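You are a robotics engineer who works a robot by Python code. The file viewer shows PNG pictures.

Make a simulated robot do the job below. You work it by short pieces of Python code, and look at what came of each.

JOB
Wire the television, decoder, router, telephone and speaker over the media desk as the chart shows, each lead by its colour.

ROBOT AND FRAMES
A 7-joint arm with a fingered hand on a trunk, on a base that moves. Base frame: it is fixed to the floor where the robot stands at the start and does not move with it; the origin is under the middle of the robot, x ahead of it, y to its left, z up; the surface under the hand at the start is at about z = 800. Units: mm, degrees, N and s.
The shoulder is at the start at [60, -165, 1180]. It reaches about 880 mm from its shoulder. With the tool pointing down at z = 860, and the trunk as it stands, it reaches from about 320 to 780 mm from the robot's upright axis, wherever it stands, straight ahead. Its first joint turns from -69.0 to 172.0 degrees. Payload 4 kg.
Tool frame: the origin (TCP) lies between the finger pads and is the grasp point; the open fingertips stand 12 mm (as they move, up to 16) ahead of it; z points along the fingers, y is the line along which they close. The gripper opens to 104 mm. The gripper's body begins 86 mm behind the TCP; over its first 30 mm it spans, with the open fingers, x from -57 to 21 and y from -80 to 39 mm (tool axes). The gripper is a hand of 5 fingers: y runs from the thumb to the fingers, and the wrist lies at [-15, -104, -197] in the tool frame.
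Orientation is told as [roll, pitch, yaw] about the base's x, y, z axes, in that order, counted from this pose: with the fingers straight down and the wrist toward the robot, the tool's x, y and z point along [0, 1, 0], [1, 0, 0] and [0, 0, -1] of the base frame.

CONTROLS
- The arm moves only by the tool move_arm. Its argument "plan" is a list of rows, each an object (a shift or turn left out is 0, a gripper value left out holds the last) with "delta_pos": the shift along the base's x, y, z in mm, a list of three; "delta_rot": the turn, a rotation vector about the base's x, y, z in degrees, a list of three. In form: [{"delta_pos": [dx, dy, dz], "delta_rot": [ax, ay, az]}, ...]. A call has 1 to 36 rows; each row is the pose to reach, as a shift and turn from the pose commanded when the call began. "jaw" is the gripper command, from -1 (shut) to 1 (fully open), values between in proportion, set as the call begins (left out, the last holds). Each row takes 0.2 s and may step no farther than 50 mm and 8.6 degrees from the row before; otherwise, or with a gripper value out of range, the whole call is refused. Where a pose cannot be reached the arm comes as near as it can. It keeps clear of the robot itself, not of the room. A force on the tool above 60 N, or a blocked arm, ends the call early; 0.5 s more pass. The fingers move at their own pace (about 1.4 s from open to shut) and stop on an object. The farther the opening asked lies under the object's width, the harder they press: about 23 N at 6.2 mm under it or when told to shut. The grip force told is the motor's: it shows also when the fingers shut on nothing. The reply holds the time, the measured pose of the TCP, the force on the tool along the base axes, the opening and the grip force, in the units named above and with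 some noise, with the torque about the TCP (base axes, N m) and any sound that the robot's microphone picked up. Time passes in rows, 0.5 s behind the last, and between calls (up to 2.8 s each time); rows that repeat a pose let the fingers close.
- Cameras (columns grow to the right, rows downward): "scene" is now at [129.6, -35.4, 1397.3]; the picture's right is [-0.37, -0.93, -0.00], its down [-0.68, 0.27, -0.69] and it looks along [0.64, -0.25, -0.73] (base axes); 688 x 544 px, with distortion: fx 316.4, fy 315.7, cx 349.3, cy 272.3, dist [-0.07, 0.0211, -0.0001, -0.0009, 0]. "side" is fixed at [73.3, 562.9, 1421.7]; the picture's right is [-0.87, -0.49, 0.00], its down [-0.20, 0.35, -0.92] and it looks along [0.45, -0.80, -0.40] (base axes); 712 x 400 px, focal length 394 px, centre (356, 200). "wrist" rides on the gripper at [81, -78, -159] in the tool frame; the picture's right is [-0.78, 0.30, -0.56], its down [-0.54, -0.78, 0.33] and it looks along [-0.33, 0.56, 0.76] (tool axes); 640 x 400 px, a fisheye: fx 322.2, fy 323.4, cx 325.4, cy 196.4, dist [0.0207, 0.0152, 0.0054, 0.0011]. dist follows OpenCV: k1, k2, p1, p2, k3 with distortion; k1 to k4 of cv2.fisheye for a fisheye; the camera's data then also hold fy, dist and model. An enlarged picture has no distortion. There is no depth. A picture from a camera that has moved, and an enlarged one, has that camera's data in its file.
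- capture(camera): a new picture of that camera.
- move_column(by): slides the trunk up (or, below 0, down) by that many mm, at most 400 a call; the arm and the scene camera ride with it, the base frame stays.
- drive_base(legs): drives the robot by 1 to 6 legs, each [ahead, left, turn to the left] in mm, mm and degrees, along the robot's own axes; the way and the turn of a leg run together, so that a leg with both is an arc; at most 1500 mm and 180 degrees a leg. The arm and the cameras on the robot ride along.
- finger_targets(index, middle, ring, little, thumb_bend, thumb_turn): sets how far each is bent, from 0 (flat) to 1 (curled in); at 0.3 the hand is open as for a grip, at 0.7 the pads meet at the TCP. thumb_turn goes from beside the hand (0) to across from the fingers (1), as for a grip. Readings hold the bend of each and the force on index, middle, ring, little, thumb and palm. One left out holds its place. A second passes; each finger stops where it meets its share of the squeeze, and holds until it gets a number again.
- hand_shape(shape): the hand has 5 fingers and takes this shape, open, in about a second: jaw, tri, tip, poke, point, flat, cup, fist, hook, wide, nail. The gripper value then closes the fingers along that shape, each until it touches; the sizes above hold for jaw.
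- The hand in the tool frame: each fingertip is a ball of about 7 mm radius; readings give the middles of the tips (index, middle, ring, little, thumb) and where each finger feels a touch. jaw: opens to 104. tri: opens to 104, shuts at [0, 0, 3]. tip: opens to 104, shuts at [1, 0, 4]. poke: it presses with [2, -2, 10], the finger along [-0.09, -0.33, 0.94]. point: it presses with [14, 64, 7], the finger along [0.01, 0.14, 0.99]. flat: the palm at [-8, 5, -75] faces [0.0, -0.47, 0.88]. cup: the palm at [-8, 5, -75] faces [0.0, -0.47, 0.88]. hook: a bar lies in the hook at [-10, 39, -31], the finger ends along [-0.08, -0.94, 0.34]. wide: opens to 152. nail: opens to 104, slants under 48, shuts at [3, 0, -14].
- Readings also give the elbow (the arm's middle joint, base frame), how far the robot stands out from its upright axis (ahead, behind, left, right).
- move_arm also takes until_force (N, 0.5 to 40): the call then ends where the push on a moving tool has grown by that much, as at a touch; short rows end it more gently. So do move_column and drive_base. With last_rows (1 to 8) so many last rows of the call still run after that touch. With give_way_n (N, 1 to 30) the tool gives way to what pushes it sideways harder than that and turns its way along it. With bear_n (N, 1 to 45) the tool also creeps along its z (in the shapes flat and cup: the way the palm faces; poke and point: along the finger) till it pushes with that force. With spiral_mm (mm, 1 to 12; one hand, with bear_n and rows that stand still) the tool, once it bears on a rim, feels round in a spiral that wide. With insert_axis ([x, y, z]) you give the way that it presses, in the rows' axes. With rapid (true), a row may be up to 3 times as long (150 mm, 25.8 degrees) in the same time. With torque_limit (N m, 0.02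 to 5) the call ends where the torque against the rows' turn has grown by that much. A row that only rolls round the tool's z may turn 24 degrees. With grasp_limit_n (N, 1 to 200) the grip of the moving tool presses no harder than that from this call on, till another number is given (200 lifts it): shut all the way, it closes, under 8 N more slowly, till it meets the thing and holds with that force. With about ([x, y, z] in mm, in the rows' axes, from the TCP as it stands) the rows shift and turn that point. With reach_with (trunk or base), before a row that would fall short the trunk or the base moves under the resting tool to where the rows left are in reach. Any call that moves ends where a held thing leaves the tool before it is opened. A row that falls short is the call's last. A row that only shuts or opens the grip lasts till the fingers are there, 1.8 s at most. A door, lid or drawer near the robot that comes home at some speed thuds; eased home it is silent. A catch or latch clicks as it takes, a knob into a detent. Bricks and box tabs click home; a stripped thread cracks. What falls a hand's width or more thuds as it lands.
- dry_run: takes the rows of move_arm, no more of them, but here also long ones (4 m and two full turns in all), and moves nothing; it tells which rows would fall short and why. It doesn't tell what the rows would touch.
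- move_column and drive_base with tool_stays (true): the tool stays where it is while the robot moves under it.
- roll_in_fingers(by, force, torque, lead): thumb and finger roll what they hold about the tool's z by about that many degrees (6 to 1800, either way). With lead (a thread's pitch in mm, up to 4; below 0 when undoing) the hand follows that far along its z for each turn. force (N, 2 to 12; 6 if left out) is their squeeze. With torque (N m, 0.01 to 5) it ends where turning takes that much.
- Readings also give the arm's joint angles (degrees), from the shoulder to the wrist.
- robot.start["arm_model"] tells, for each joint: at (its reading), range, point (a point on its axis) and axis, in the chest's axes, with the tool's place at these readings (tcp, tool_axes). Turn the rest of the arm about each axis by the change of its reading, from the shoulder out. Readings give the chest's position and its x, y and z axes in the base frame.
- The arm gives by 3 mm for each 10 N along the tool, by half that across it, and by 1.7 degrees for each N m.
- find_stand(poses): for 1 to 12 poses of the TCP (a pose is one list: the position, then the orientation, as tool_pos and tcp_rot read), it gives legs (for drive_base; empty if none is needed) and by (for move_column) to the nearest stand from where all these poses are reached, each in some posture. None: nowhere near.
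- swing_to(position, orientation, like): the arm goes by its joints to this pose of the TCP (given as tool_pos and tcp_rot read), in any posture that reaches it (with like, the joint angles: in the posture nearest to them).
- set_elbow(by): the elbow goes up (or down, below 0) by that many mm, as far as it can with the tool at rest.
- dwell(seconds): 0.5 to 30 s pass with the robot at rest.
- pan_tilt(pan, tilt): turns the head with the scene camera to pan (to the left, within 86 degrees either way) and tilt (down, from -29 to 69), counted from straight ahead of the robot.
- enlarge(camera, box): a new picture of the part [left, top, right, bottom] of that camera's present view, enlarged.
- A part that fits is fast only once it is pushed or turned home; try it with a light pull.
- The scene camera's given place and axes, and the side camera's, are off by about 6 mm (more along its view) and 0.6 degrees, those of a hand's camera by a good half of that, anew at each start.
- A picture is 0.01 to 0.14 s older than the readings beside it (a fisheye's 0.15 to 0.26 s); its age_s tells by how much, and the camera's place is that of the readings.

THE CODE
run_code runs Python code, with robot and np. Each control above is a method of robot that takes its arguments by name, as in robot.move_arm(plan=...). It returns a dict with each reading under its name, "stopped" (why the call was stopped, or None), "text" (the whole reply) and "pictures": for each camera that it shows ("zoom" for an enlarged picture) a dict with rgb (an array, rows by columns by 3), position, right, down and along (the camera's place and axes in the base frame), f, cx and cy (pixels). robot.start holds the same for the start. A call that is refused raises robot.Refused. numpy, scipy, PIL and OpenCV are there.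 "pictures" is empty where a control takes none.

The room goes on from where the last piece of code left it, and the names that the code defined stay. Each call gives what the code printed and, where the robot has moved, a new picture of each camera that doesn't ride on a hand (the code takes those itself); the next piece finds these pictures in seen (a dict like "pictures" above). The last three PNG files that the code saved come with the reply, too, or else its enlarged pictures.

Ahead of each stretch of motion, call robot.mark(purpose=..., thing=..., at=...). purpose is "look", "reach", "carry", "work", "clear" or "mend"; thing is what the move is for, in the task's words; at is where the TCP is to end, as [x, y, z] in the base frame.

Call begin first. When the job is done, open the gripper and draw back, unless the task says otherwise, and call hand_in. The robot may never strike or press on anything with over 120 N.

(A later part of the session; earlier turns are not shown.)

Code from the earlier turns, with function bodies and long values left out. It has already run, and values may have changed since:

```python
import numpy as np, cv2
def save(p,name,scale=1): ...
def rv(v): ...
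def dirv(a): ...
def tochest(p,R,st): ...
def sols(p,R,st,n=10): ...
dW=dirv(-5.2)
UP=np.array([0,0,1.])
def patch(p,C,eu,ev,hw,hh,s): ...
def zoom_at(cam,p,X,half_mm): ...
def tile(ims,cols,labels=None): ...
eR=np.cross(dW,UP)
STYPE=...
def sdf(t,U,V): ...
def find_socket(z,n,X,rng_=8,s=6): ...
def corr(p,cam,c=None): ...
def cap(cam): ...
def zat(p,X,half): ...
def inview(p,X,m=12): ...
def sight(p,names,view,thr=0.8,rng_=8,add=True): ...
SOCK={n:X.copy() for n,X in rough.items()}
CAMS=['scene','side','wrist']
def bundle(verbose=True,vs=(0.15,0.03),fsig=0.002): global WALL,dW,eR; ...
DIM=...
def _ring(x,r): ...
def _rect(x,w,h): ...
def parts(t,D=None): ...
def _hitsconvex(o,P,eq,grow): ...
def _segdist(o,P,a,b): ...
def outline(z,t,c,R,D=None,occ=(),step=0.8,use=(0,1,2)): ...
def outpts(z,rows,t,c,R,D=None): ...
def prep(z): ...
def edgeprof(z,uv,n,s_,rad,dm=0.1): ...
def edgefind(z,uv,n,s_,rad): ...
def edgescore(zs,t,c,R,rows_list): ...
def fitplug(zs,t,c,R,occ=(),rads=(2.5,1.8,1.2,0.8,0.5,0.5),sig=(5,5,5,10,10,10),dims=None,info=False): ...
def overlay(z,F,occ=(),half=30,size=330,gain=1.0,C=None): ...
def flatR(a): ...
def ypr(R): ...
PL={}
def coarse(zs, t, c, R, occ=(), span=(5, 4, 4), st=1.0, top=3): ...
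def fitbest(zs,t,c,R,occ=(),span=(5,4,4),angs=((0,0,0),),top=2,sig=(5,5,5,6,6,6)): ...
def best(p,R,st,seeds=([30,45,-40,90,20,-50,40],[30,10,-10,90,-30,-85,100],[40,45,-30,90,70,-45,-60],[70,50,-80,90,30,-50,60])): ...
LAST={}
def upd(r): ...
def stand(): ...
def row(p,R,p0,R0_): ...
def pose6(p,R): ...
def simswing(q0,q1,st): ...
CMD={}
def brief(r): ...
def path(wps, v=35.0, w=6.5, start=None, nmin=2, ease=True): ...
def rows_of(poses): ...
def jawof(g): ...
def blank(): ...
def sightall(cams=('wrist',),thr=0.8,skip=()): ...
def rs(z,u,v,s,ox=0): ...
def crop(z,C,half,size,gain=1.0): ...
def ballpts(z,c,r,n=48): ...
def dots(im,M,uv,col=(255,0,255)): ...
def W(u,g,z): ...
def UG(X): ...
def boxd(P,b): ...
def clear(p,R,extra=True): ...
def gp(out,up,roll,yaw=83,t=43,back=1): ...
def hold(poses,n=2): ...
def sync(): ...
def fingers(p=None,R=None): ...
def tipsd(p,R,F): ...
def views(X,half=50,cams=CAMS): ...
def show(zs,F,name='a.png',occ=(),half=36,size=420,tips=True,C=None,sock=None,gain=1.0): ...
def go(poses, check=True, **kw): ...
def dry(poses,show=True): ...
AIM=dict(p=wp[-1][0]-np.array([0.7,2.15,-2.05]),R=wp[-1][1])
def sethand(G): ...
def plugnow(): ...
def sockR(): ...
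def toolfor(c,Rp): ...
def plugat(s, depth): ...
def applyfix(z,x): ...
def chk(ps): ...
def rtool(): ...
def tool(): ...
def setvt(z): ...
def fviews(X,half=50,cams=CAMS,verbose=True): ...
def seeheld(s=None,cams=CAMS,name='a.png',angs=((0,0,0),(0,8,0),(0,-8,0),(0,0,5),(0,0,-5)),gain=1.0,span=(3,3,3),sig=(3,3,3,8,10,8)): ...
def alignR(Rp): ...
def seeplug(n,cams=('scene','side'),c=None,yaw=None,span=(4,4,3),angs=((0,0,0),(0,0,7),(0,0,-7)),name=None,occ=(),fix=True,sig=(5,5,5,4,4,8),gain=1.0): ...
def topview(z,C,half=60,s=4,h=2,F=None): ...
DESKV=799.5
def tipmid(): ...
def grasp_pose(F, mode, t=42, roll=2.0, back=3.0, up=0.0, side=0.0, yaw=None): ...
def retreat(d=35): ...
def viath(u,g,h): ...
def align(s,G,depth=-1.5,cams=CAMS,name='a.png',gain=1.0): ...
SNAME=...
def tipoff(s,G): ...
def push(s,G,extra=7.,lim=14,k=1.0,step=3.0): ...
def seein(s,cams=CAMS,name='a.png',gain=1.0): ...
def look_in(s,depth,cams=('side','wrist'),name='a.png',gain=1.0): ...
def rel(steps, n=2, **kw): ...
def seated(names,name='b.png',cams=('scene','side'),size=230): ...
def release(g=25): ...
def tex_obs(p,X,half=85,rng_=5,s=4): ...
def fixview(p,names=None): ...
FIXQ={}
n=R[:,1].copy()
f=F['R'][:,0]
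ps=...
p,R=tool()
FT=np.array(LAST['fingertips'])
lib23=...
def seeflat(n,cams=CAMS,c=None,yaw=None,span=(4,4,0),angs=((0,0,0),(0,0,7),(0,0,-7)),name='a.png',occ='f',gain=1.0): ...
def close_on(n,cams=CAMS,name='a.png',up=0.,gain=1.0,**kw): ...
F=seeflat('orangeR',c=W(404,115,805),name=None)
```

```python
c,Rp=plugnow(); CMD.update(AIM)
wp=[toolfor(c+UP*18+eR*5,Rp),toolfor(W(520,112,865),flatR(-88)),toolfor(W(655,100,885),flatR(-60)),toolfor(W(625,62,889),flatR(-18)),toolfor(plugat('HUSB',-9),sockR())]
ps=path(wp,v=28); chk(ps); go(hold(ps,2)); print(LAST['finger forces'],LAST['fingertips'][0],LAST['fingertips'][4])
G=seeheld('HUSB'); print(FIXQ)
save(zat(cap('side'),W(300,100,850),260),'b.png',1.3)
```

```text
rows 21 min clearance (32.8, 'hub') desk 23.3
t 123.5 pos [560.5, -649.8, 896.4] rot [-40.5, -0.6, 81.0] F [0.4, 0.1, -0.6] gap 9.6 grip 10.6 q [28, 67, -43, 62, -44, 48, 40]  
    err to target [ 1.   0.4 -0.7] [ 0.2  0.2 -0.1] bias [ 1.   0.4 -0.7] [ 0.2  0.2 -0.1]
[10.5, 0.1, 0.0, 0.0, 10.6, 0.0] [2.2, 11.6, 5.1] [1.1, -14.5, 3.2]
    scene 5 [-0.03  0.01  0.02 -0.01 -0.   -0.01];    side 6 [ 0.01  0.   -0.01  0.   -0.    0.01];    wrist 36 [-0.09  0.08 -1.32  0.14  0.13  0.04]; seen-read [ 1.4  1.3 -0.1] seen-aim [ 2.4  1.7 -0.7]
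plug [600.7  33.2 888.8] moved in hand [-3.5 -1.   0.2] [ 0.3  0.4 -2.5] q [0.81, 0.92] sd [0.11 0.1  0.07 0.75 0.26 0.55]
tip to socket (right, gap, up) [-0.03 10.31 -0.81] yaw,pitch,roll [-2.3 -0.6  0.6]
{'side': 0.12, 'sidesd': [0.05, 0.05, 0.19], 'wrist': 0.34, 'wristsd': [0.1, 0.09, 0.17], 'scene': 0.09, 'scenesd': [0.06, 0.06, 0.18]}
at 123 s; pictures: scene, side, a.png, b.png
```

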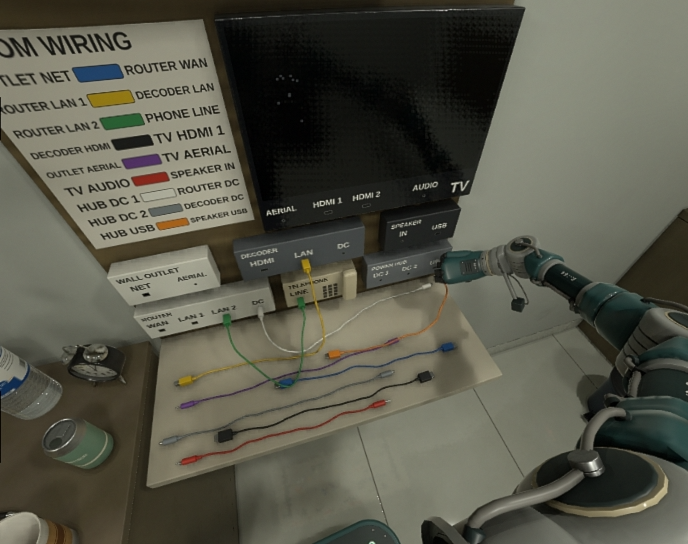

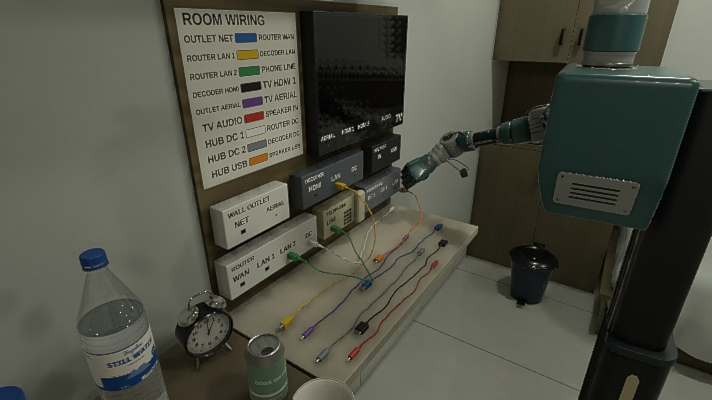

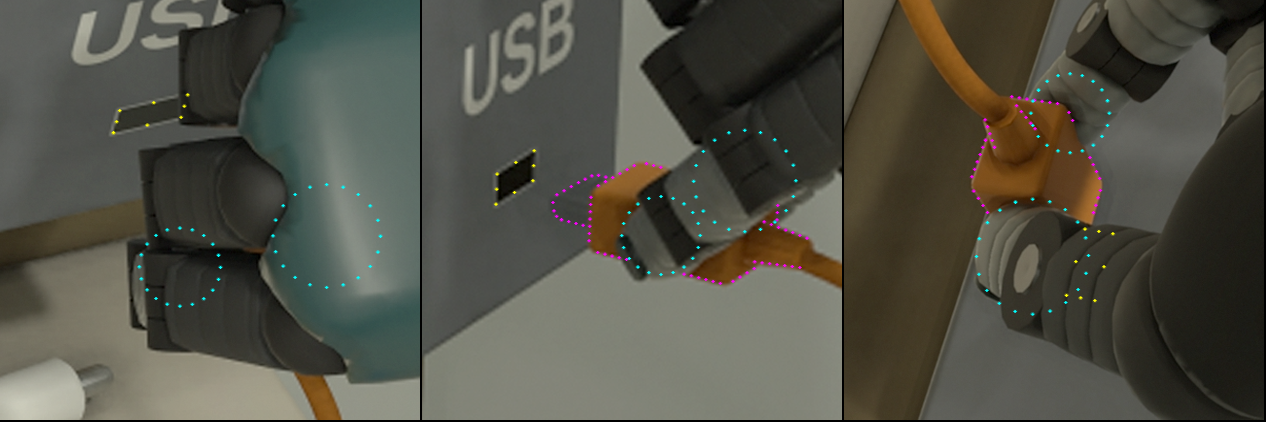

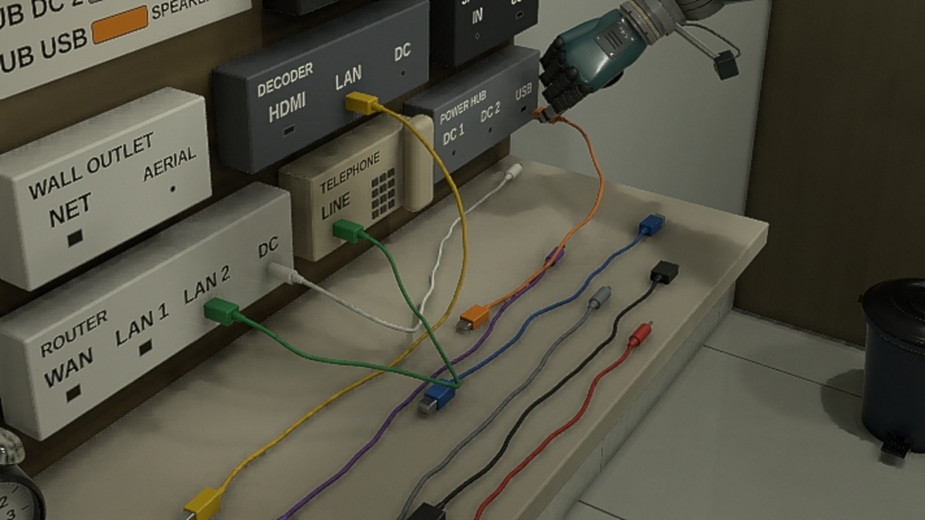

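```python
G=align('HUSB',G,cams=('side','wrist')); print(FIXQ); p,R=tool(); FT=np.array(LAST['fingertips']); print((G['R'].T@(p+R@((FT[0]+FT[4])/2)-G['c'])).round(1))
```

```text
t 124.5 pos [569.0, -652.5, 896.2] rot [-40.9, 0.3, 83.3] F [0.0, -0.2, -0.4] gap 9.6 grip 10.0 q [31, 65, -44, 58, -46, 52, 39]  
    err to target [-1.4 -2.2 -0.6] [-0.4  0.3 -0.3] bias [ 0.9 -0.5 -1.4] [-0.1  0.4 -0.2]
    side 5 [ 0.01 -0.01 -0.01  0.   -0.    0.01];    wrist 39 [ 1.64 -0.21 -0.03 -0.04  0.23  0.02]; seen-read [0.7 2.3 1.4] seen-aim [ 1.6  1.8 -0. ]
plug [601.1  25.1 889.7] moved in hand [ 0.1  0.5 -0.3] [-0.9  0.6  0.3] q [0.64, 0.66] sd [0.12 0.12 0.08 0.79 0.31 0.58]
tip to socket (right, gap, up) [-0.57  2.16  0.14] yaw,pitch,roll [ 0.1 -0.7 -1.2]
{'side': 0.11, 'sidesd': [0.06, 0.06, 0.19], 'wrist': 0.36, 'wristsd': [0.1, 0.08, 0.16], 'scene': 0.09, 'scenesd': [0.06, 0.06, 0.18]}
[-3.5 -1.2  3.6]
at 125 s; pictures: scene, side, a.png
```

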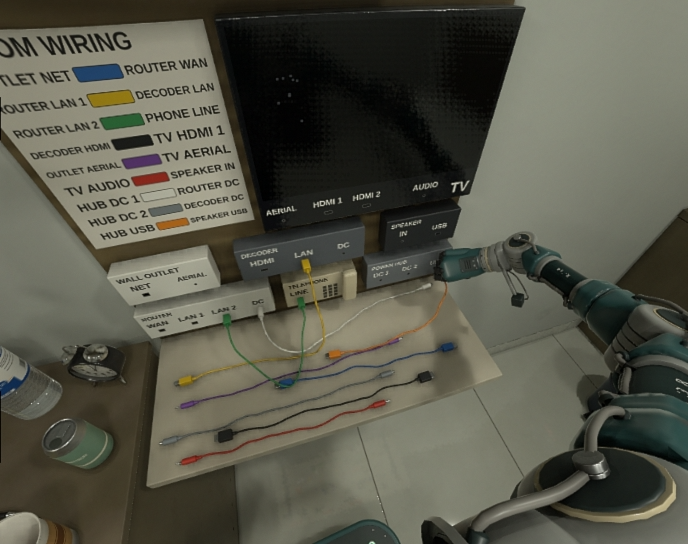

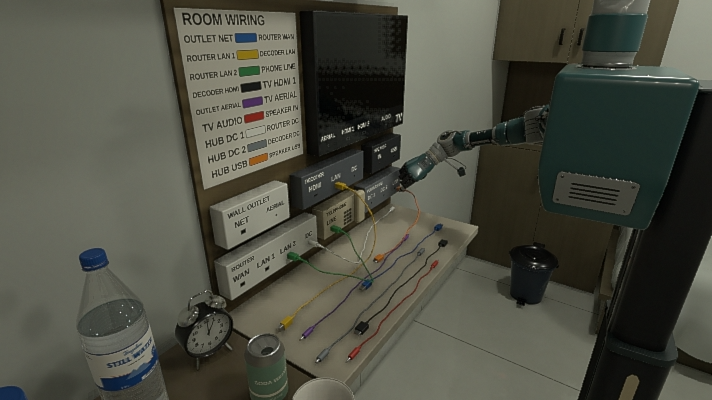

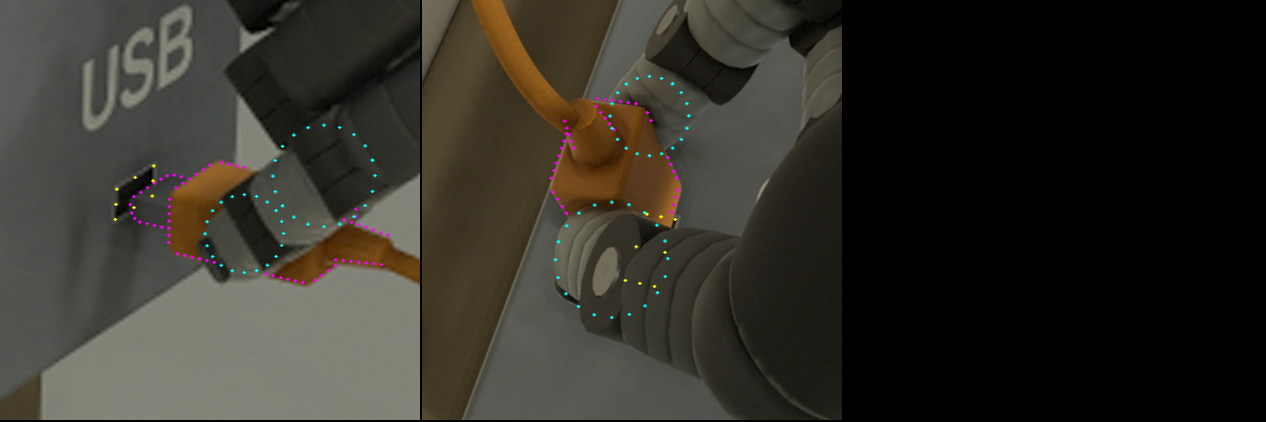

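```python
r=rel([(1.2,0.45,-0.1),(3.5,0.45,-0.1),(6.0,0.45,-0.1)],n=0,until_force=4)
if not r['stopped']:
    r=rel([(2.5,0,0),(5,0,0),(7.5,0,0),(9.5,0,0)],n=2,until_force=13)
G=look_in('HUSB',8)
```

```text
t 126.2 pos [572.6, -651.5, 895.5] rot [-40.9, 0.4, 83.4] F [-1.8, 1.0, -0.3] gap 8.7 grip 20.6 q [32, 64, -44, 57, -47, 52, 39] STOP stopped in row 3: the force on the tool changed by as much as was asked; the commanded pose now lies on the row's line, as far along as the tool got
    err to target [-1.4  1.5 -2. ] [-0.2  0.4 -0.1] bias [0. 0. 0.] [0. 0. 0.]
F(in,right,up) [-1.9 -0.8 -0.3] [21.6, 0.0, 0.1, 0.1, 20.1, 0.0] [0.7, 11.6, 4.3] [3.2, -12.4, 2.8]
    side 5 [ 0.01 -0.01 -0.01  0.   -0.    0.01];    wrist 39 [ 0.64 -0.77  1.49  0.09  0.07 -0.02]; seen-read [1.  1.6 0.7] seen-aim [1.  1.6 0.7]
tip [ 0.7 -1.4  0.2] ypr [-5.5  1.1  1.5] [0.72, 0.98] pinch [-3.7 -0.7  3.3]
at 126 s; pictures: scene, side, a.png
```

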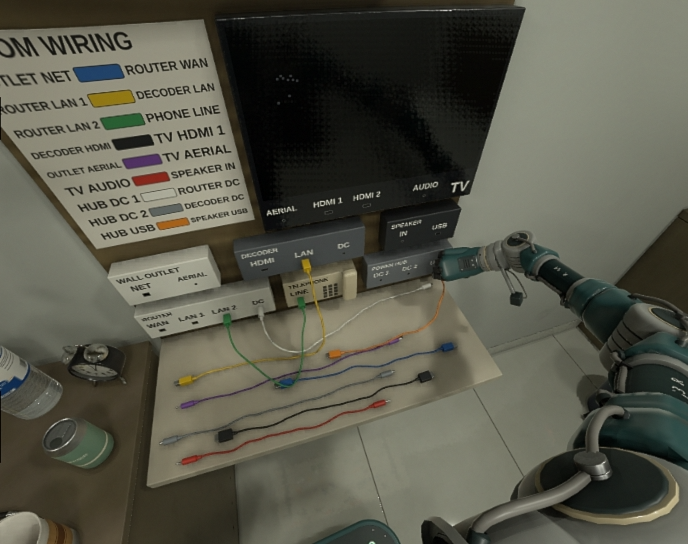

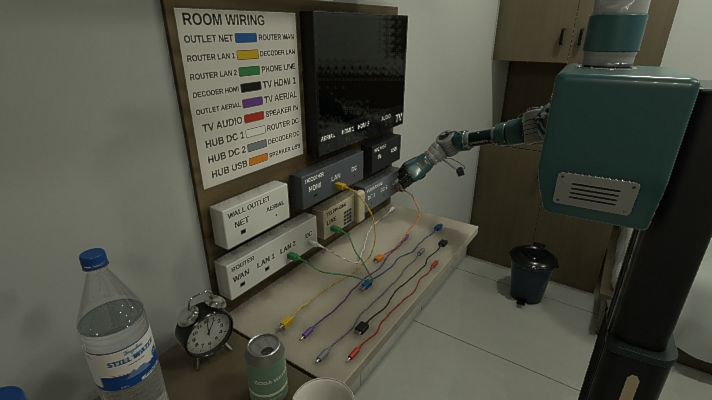

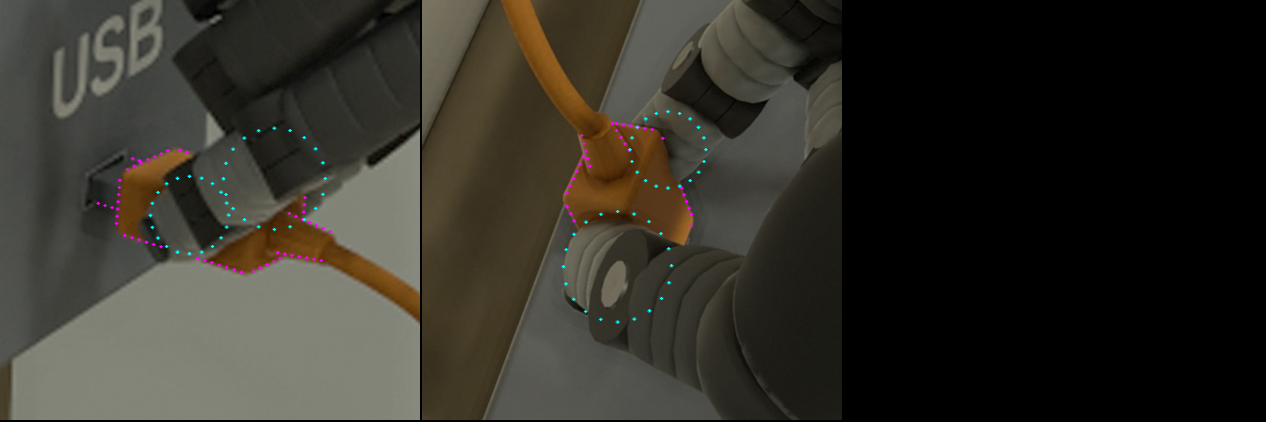

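```python
sethand(G); Rs=sockR()@rv([0,0,-0.7]); c=SOCK['HUSB']-Rs[:,0]*(22.95-2.0)
sync(); tg=toolfor(c,Rs); ps=path([tg],v=2,w=2,nmin=3); ps+=[(tg[0]+dW*2,tg[1])]
go(hold(ps,1),until_force=6); print(LAST['finger forces'],LAST['fingertips'][0],LAST['fingertips'][4])
G=look_in('HUSB',4)
```

```text
t 127.8 pos [574.3, -653.6, 895.8] rot [-39.7, 1.4, 88.2] F [-5.2, 1.8, 0.3] gap 7.5 grip 23.4 q [37, 62, -46, 52, -50, 60, 36]  
    err to target [-1.9 -2.1 -0.8] [ 0.1  0.  -0.2] bias [-0.8 -0.5 -0.1] [ 0.4 -0.  -0. ]
[23.5, 0.0, 0.0, 0.1, 22.4, 0.0] [-0.3, 13.0, 4.7] [1.6, -12.4, 2.2]
    side 5 [ 0.01 -0.01 -0.01  0.   -0.    0.01];    wrist 39 [ 0.05 -1.31  0.37 -0.    0.25  0.01]; seen-read [0.3 1.7 0.9] seen-aim [-0.5  1.3  0.8]
tip [-0.  -2.6  0.1] ypr [-1.3  0.3  1.2] [0.89, 0.89] pinch [-2.9 -0.6  4.4]
at 128 s; pictures: scene, side, a.png
```

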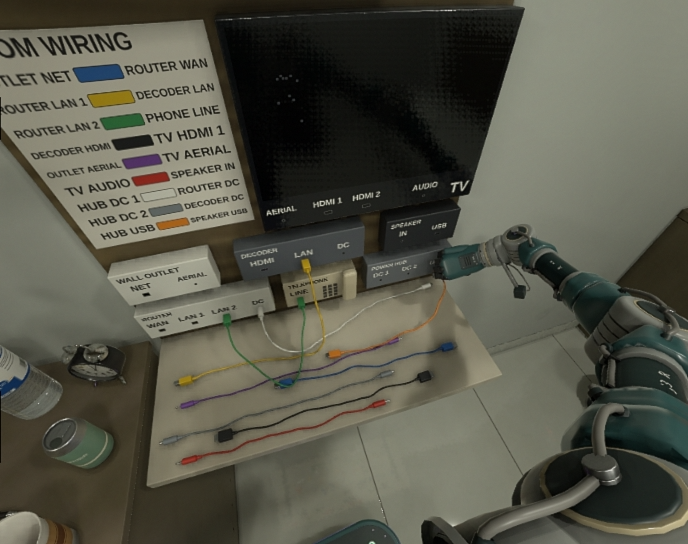

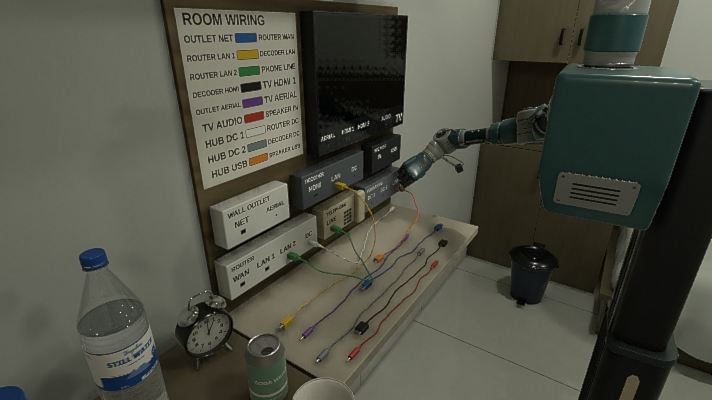

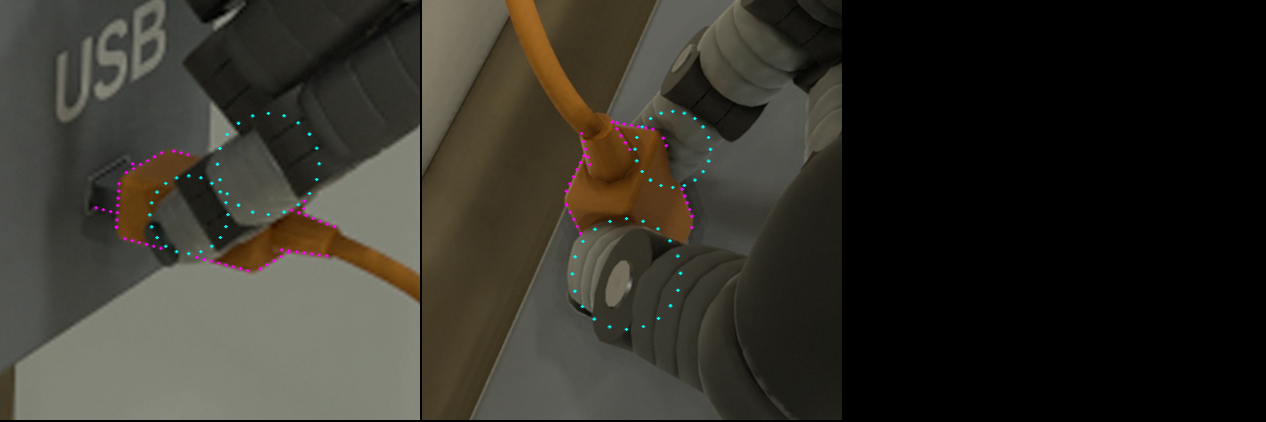

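```python
r=rel([(2,0.1,0),(4,0.2,0),(6,0.3,-0.1)],n=2,until_force=11); G=look_in('HUSB',6)
```

```text
t 129.1 pos [577.7, -654.2, 897.1] rot [-39.5, 1.4, 88.4] F [-10.4, 3.7, 1.4] gap 7.6 grip 23.2 q [38, 61, -46, 50, -51, 61, 36]  
    err to target [-3.4 -0.3  1.3] [0.4 0.2 0.2] bias [-3.4 -0.3  1.3] [0.4 0.2 0.2]
F(in,right,up) [-11.1  -2.7   0.8] [25.4, 0.0, 0.0, 0.1, 23.2, 0.0] [-0.3, 13.0, 4.7] [1.6, -12.4, 2.2]
    side 5 [ 0.01 -0.01 -0.01  0.   -0.    0.01];    wrist 38 [ 0.65  0.36  0.01  0.04  0.13 -0.09]; seen-read [-0.1  1.6 -0.1] seen-aim [-3.4  1.3  1.3]
tip [-0.3 -5.2  0. ] ypr [ 0.3 -0.9  0.2] [0.85, 0.86] pinch [-2.5 -0.7  4.2]
at 129 s; pictures: scene, side, a.png
```

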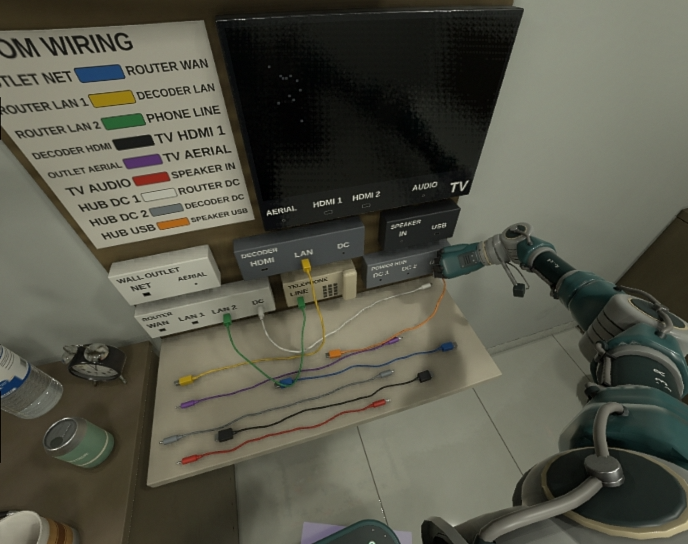

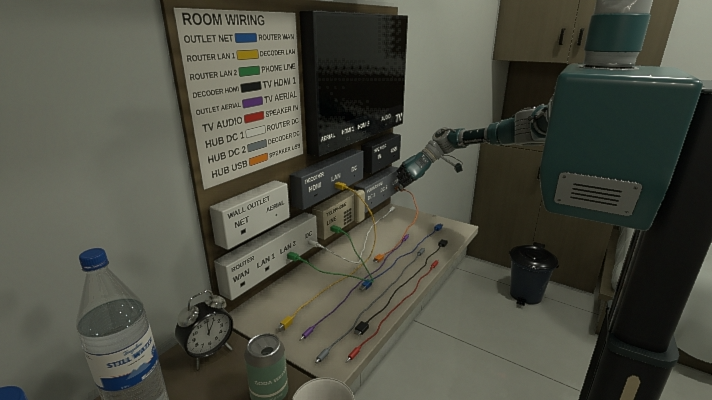

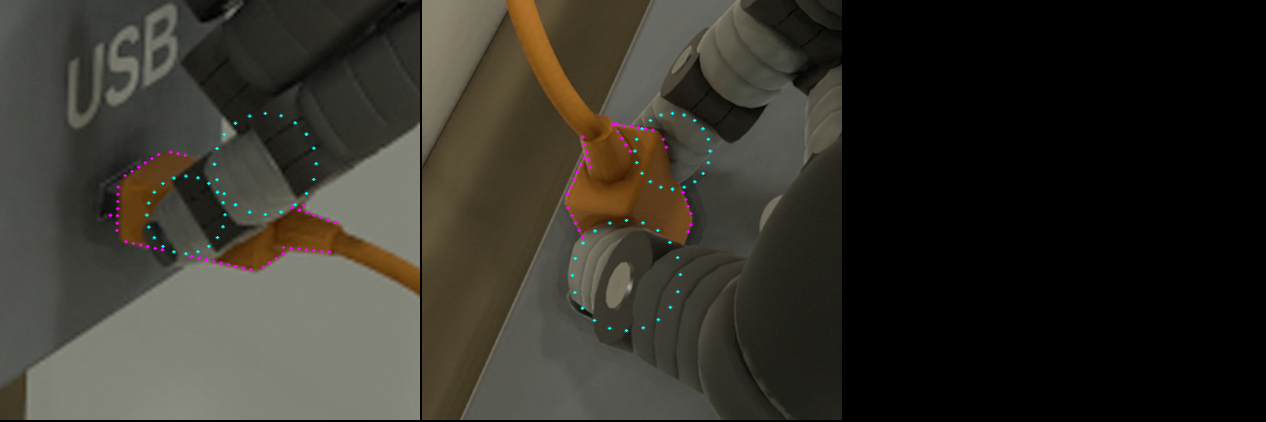

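```python
r=rel([(1.5,-0.8,0),(3.5,-0.9,0),(5.8,-1.0,0)],n=2,until_force=9); G=look_in('HUSB',9)
```

```text
t 130.3 pos [580.8, -654.4, 895.2] rot [-39.4, 1.4, 88.5] F [-12.8, 1.7, 0.3] gap 8.4 grip 23.0 q [39, 60, -46, 48, -51, 61, 36]  
    heard snap
    err to target [-6.1 -1.  -0.6] [0.4 0.3 0.3] bias [-6.1 -1.  -0.6] [0.4 0.3 0.3]
F(in,right,up) [-12.4  -1.1  -0.2] [24.9, 0.0, 0.0, 0.0, 23.9, 0.1] [1.0, 12.3, 5.3] [1.6, -12.4, 2.2]
    side 5 [ 0.01 -0.01 -0.01  0.   -0.    0.01];    wrist 28 [ 1.22 -0.87 -0.9   0.09  0.13  0.04]; seen-read [0.9 1.6 1.4] seen-aim [-5.2  0.6  0.8]
tip [-0.4 -9.5  0.2] ypr [ 0.9 -0.2 -1.4] [0.88, 0.92] pinch [-3.  -1.   3.3]
at 130 s; pictures: scene, side, a.png
```

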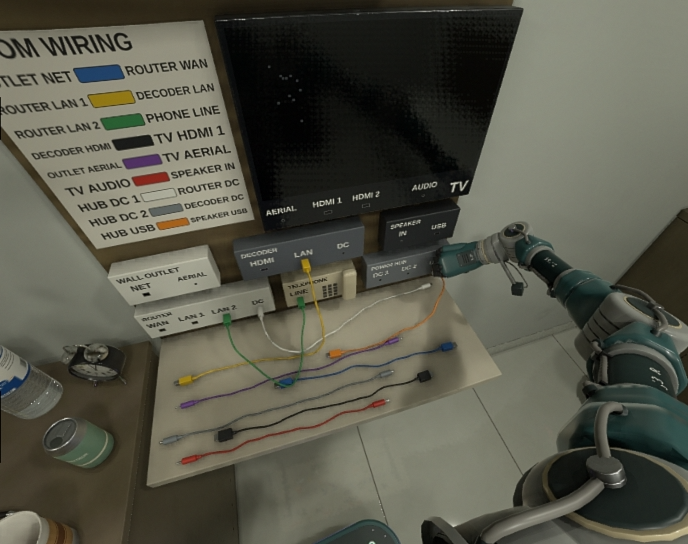

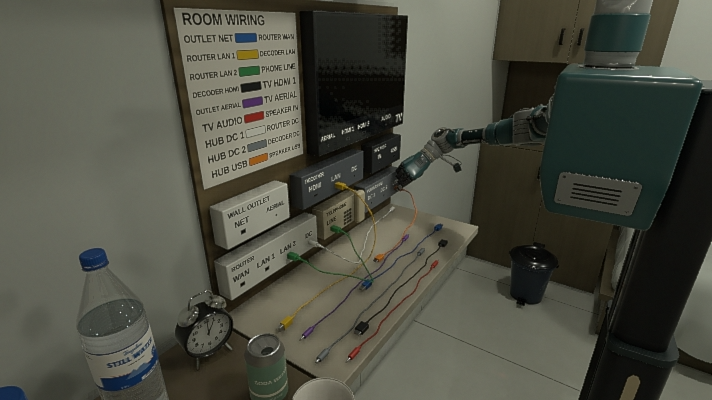

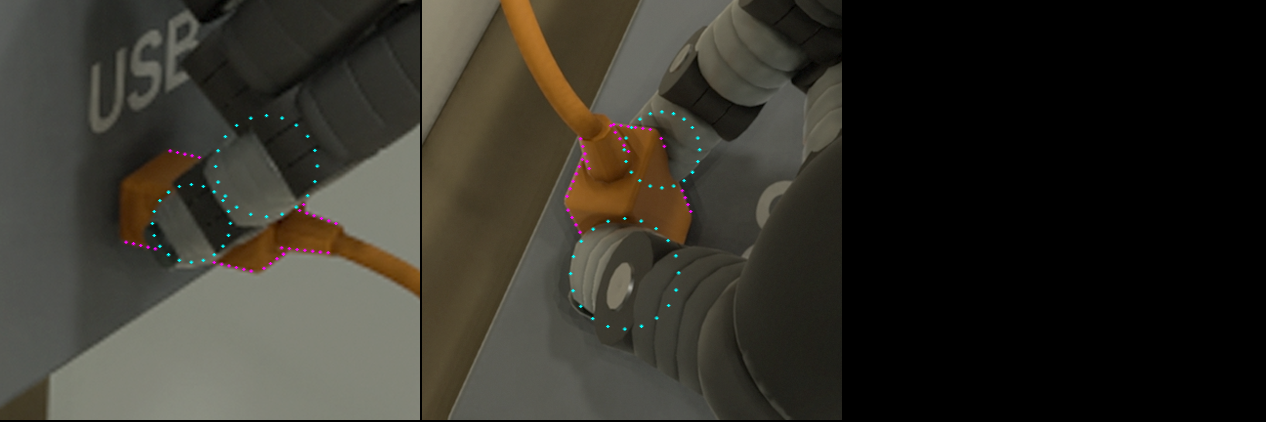

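```python
import inspect,glob,re
names=['rel','release','retreat','path','go','hold','chk','grasp_pose','seeflat','seeplug','close_on','plugnow','toolfor','plugat','sockR','flatR','seeheld','align','look_in','seated','sync','tool','rtool','toolR','dirv','topview','zat','cap','blank','fviews','mark']
src={}
for f in sorted(glob.glob('lib*.py'),key=lambda s:int(re.sub(r'\D','',s) or 1)):
    t=open(f).read()
    for m in re.finditer(r'^def (\w+)\(.*?(?=^\S)',t+'\nX',re.S|re.M):
        src[m.group(1)]=(f,m.group(0))
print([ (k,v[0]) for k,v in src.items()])
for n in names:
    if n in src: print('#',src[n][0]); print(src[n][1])
blank()
```

```text
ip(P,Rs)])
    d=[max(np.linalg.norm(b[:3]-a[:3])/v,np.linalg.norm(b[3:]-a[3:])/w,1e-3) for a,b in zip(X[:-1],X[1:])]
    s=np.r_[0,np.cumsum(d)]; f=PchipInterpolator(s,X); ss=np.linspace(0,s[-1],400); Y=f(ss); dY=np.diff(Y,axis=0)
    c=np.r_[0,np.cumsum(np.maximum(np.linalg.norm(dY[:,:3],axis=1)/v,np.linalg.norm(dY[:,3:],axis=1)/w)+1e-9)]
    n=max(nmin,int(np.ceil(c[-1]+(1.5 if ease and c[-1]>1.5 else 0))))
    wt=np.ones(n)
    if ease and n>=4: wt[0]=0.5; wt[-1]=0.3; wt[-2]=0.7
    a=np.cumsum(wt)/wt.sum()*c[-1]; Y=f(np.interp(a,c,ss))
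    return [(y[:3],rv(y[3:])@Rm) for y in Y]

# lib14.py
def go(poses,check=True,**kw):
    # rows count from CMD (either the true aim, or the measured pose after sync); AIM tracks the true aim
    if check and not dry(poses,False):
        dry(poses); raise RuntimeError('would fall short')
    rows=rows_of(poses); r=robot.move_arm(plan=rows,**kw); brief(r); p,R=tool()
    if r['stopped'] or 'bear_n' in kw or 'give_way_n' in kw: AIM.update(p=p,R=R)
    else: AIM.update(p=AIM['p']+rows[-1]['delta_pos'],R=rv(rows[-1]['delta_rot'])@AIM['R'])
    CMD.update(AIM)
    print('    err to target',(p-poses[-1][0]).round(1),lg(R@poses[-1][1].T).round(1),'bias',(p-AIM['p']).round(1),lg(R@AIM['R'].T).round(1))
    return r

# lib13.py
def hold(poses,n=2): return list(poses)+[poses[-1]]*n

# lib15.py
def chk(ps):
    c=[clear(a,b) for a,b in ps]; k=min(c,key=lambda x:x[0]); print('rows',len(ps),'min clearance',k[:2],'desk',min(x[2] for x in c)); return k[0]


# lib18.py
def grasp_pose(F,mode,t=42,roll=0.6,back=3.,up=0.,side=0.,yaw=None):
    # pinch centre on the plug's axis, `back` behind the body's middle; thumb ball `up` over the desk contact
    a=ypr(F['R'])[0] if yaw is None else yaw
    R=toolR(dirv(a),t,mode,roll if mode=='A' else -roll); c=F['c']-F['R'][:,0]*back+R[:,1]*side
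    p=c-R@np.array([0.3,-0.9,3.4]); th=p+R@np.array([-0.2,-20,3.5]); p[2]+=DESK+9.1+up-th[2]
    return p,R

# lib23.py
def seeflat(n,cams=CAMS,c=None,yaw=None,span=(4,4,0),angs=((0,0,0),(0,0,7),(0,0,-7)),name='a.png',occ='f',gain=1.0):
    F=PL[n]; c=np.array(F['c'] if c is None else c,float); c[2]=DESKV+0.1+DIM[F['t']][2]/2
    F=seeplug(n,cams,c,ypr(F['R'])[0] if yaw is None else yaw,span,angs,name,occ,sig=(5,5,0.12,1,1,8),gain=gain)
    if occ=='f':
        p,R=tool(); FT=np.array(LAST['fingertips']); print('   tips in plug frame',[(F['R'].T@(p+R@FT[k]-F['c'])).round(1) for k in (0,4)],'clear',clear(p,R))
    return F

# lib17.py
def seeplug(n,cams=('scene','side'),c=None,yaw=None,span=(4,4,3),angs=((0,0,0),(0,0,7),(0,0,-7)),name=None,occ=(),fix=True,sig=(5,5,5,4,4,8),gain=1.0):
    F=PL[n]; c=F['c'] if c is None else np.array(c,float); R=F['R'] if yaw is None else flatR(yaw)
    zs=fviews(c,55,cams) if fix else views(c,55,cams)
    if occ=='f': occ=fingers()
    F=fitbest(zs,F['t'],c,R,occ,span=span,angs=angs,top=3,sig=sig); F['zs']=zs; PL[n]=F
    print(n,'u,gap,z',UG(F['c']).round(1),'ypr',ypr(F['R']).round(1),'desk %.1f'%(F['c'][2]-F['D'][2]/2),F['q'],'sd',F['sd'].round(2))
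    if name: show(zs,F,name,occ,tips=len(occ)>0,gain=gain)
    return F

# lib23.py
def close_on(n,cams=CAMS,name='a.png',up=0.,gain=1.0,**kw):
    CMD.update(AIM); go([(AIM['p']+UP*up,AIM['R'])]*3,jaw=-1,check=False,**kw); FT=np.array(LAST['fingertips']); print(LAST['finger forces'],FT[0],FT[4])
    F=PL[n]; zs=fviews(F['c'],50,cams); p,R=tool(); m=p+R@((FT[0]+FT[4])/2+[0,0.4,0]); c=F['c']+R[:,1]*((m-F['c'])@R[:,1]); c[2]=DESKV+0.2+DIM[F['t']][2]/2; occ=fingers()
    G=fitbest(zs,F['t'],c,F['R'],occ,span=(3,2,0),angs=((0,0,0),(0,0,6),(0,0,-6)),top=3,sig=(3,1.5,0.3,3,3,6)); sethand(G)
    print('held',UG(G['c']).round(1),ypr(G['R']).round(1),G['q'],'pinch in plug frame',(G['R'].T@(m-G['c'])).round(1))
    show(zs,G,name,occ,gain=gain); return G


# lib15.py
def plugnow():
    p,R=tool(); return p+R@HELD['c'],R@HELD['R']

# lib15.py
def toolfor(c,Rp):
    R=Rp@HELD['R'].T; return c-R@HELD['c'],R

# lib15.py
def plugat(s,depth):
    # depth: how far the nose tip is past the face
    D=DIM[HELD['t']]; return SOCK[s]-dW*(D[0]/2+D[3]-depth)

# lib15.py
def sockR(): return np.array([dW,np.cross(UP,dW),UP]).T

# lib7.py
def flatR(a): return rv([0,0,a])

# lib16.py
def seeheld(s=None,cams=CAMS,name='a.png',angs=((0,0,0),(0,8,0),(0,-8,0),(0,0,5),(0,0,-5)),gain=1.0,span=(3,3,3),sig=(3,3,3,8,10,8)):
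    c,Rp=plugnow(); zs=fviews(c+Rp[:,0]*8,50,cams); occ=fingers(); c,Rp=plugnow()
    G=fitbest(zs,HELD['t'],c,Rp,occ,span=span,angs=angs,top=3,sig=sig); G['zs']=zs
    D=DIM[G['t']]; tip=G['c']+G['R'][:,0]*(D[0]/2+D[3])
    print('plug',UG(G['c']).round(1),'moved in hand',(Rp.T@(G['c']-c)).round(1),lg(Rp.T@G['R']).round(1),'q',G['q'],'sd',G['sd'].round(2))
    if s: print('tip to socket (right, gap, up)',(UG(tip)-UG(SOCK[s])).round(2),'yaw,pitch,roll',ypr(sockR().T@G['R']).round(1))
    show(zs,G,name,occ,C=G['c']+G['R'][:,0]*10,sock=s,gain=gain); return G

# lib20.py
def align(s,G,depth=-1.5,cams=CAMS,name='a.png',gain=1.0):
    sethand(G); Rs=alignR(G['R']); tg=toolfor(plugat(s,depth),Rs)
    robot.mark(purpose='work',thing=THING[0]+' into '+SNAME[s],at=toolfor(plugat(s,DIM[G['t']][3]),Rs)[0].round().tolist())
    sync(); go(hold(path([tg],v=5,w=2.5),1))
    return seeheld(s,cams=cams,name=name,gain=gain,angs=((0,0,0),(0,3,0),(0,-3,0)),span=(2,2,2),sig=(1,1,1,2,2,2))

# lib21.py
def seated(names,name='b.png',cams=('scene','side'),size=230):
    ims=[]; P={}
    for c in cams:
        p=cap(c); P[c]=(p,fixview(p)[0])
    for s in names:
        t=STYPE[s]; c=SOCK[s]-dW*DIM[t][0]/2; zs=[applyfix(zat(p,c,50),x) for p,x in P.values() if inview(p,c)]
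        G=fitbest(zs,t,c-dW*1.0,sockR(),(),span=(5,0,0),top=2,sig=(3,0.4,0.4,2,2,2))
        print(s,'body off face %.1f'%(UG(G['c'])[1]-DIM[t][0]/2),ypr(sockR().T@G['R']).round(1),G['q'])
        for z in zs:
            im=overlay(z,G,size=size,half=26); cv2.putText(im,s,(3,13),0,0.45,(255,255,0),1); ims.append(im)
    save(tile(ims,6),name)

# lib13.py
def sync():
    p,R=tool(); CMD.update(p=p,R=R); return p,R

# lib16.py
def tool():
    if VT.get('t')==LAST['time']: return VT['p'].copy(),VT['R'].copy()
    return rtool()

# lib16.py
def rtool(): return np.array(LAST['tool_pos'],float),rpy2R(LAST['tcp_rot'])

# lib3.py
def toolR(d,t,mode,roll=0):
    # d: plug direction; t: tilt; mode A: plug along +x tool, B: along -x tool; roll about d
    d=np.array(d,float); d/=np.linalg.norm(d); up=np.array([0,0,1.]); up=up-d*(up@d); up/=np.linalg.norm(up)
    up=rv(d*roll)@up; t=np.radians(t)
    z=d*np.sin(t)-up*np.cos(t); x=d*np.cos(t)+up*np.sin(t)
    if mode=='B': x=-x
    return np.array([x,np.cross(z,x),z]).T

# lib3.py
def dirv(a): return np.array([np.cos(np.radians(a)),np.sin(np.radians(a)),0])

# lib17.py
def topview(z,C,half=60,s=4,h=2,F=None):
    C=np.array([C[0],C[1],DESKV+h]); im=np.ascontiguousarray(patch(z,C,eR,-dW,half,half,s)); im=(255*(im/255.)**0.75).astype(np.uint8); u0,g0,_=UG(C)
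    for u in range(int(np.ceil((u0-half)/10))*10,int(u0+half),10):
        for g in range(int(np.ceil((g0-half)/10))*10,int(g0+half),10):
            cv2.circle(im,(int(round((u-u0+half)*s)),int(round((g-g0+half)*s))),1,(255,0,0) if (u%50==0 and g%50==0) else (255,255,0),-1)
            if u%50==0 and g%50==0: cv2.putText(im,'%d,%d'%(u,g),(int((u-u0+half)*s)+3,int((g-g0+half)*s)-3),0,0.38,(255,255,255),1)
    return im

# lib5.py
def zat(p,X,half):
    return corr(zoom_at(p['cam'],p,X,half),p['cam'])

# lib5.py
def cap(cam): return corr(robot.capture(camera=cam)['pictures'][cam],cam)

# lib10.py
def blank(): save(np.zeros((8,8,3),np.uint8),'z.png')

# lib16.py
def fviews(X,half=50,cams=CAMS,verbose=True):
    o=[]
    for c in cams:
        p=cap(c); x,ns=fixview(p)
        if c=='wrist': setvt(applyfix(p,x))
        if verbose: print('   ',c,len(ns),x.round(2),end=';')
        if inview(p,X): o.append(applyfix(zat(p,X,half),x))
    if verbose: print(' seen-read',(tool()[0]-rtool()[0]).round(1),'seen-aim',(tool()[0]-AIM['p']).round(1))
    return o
at 130 s; pictures: z.png
```

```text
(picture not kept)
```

```python
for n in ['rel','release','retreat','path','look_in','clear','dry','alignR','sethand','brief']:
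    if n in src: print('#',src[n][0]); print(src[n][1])
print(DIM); print({k:(UG(v['c']).round(0),round(ypr(v['R'])[0])) for k,v in PL.items()}); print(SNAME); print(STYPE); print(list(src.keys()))
blank()
```

```text
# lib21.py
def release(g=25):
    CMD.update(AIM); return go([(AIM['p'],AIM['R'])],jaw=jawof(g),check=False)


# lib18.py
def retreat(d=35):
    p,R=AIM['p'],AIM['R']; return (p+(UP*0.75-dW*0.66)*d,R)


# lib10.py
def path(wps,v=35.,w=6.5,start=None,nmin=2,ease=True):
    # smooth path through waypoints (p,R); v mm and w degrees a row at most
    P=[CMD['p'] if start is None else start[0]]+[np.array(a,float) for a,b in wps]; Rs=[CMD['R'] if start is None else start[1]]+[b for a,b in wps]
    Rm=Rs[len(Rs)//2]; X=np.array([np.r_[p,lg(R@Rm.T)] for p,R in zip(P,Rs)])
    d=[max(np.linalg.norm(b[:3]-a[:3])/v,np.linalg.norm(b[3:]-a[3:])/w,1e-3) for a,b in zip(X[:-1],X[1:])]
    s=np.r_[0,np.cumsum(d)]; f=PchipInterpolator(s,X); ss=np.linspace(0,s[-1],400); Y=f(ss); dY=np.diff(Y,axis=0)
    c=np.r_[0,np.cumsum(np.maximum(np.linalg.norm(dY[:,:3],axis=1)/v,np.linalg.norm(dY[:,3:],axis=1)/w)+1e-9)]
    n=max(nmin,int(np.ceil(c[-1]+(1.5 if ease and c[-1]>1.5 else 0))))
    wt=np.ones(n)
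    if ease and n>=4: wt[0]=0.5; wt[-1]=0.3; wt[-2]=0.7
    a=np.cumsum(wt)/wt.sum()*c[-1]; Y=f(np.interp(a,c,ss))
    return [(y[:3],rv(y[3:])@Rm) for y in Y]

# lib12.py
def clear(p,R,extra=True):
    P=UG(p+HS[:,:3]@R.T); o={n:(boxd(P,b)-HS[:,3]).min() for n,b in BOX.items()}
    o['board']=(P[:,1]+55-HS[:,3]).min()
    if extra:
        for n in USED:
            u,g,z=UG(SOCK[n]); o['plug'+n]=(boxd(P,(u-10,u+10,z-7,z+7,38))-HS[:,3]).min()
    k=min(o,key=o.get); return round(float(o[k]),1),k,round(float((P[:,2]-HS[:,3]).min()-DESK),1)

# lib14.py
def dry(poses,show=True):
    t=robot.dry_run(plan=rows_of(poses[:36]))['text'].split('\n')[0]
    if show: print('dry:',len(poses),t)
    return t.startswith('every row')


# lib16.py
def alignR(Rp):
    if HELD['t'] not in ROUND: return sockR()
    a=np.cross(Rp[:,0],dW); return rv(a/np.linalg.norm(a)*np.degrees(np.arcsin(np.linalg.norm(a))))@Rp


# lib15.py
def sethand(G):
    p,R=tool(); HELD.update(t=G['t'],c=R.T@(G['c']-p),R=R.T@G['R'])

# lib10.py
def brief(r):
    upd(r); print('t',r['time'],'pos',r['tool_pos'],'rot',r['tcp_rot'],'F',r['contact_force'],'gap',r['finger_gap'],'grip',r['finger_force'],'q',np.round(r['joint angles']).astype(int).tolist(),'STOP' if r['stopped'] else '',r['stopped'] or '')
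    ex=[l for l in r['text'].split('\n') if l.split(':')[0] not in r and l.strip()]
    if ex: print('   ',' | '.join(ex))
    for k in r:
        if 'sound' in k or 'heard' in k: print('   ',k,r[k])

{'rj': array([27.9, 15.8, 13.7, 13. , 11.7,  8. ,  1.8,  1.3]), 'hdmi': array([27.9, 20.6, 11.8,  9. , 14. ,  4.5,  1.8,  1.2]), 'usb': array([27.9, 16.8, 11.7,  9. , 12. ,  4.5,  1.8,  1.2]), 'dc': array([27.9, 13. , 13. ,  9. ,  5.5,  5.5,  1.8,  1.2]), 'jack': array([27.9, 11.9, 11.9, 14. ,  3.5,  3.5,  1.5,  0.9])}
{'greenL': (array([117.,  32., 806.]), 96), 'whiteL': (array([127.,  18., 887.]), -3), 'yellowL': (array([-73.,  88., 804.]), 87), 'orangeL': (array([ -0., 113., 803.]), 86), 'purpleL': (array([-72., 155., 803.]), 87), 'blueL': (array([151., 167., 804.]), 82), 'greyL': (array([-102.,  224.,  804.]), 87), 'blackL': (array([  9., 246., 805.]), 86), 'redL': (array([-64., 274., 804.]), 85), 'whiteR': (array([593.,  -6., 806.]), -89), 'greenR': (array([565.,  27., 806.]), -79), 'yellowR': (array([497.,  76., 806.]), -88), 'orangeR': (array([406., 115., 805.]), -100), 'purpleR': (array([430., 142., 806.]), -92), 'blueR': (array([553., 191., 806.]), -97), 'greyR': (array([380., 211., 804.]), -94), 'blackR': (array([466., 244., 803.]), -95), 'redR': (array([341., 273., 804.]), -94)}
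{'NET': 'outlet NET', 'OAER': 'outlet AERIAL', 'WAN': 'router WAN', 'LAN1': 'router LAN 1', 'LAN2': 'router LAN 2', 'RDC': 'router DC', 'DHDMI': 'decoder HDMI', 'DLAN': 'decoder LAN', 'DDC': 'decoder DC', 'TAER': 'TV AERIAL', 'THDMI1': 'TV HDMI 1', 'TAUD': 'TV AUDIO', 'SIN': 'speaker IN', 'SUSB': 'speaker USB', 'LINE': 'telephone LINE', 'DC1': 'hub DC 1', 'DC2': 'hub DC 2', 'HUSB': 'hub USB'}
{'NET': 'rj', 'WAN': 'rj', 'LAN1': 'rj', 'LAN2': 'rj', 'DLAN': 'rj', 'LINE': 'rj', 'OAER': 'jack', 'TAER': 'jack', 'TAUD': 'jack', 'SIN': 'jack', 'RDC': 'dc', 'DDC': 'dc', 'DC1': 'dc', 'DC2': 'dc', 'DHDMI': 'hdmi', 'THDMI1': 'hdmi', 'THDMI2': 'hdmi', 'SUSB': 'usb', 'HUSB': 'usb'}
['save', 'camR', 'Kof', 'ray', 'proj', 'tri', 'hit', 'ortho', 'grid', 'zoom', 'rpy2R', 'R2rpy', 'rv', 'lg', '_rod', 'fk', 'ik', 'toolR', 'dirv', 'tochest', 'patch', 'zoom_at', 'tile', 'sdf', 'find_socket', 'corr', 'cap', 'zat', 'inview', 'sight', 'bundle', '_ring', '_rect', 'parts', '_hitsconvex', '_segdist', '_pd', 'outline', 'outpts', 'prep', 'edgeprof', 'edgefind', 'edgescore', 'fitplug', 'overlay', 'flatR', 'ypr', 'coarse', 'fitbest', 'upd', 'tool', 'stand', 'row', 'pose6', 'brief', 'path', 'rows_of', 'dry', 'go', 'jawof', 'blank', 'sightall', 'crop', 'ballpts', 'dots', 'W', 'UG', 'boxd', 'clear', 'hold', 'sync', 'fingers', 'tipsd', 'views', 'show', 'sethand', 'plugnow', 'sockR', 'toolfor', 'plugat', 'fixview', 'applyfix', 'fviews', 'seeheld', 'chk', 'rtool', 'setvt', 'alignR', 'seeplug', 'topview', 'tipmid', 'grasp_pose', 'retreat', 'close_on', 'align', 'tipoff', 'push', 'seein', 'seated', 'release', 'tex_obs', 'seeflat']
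at 130 s; pictures: z.png
```

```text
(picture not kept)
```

```python
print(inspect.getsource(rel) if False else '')
robot.mark(purpose='work',thing='orange lead, plug in hub USB (light pull)',at=(AIM['p']-dW*9.3).round().tolist())
r=rel([(-3.5,0,0),(-7,0,0),(-9.3,0,0)])
blank()
```

```text
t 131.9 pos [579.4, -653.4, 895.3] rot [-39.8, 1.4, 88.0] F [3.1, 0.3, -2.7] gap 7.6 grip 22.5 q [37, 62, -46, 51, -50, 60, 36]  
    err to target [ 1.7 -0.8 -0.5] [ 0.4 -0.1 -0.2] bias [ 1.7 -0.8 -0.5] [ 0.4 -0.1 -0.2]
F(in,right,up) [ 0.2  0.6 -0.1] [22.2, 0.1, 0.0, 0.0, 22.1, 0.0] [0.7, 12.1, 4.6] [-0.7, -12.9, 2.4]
at 132 s; pictures: scene, side, z.png
```

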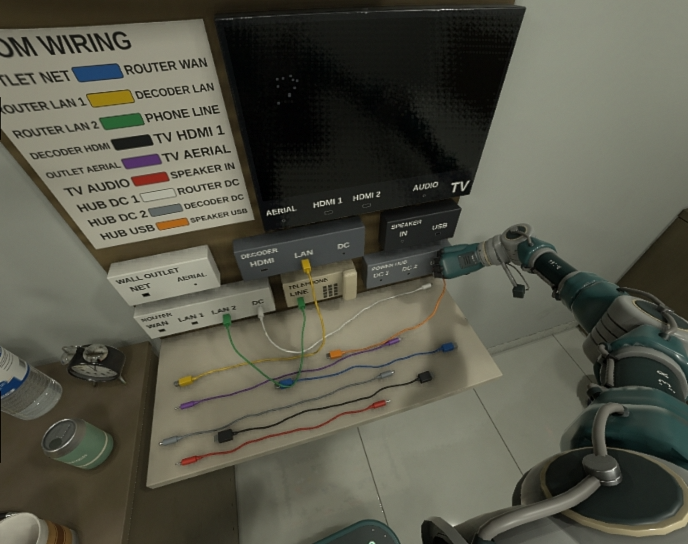

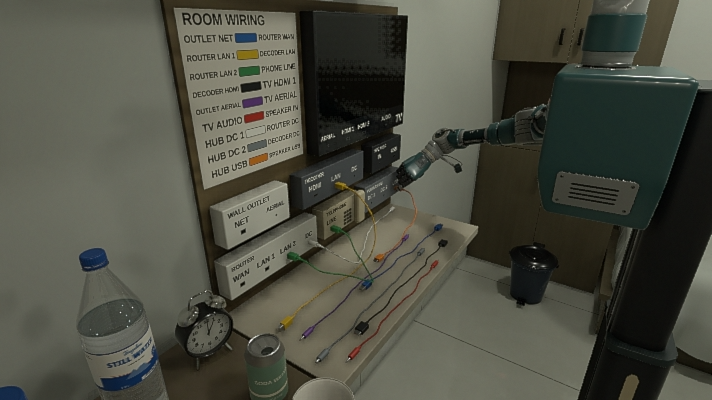

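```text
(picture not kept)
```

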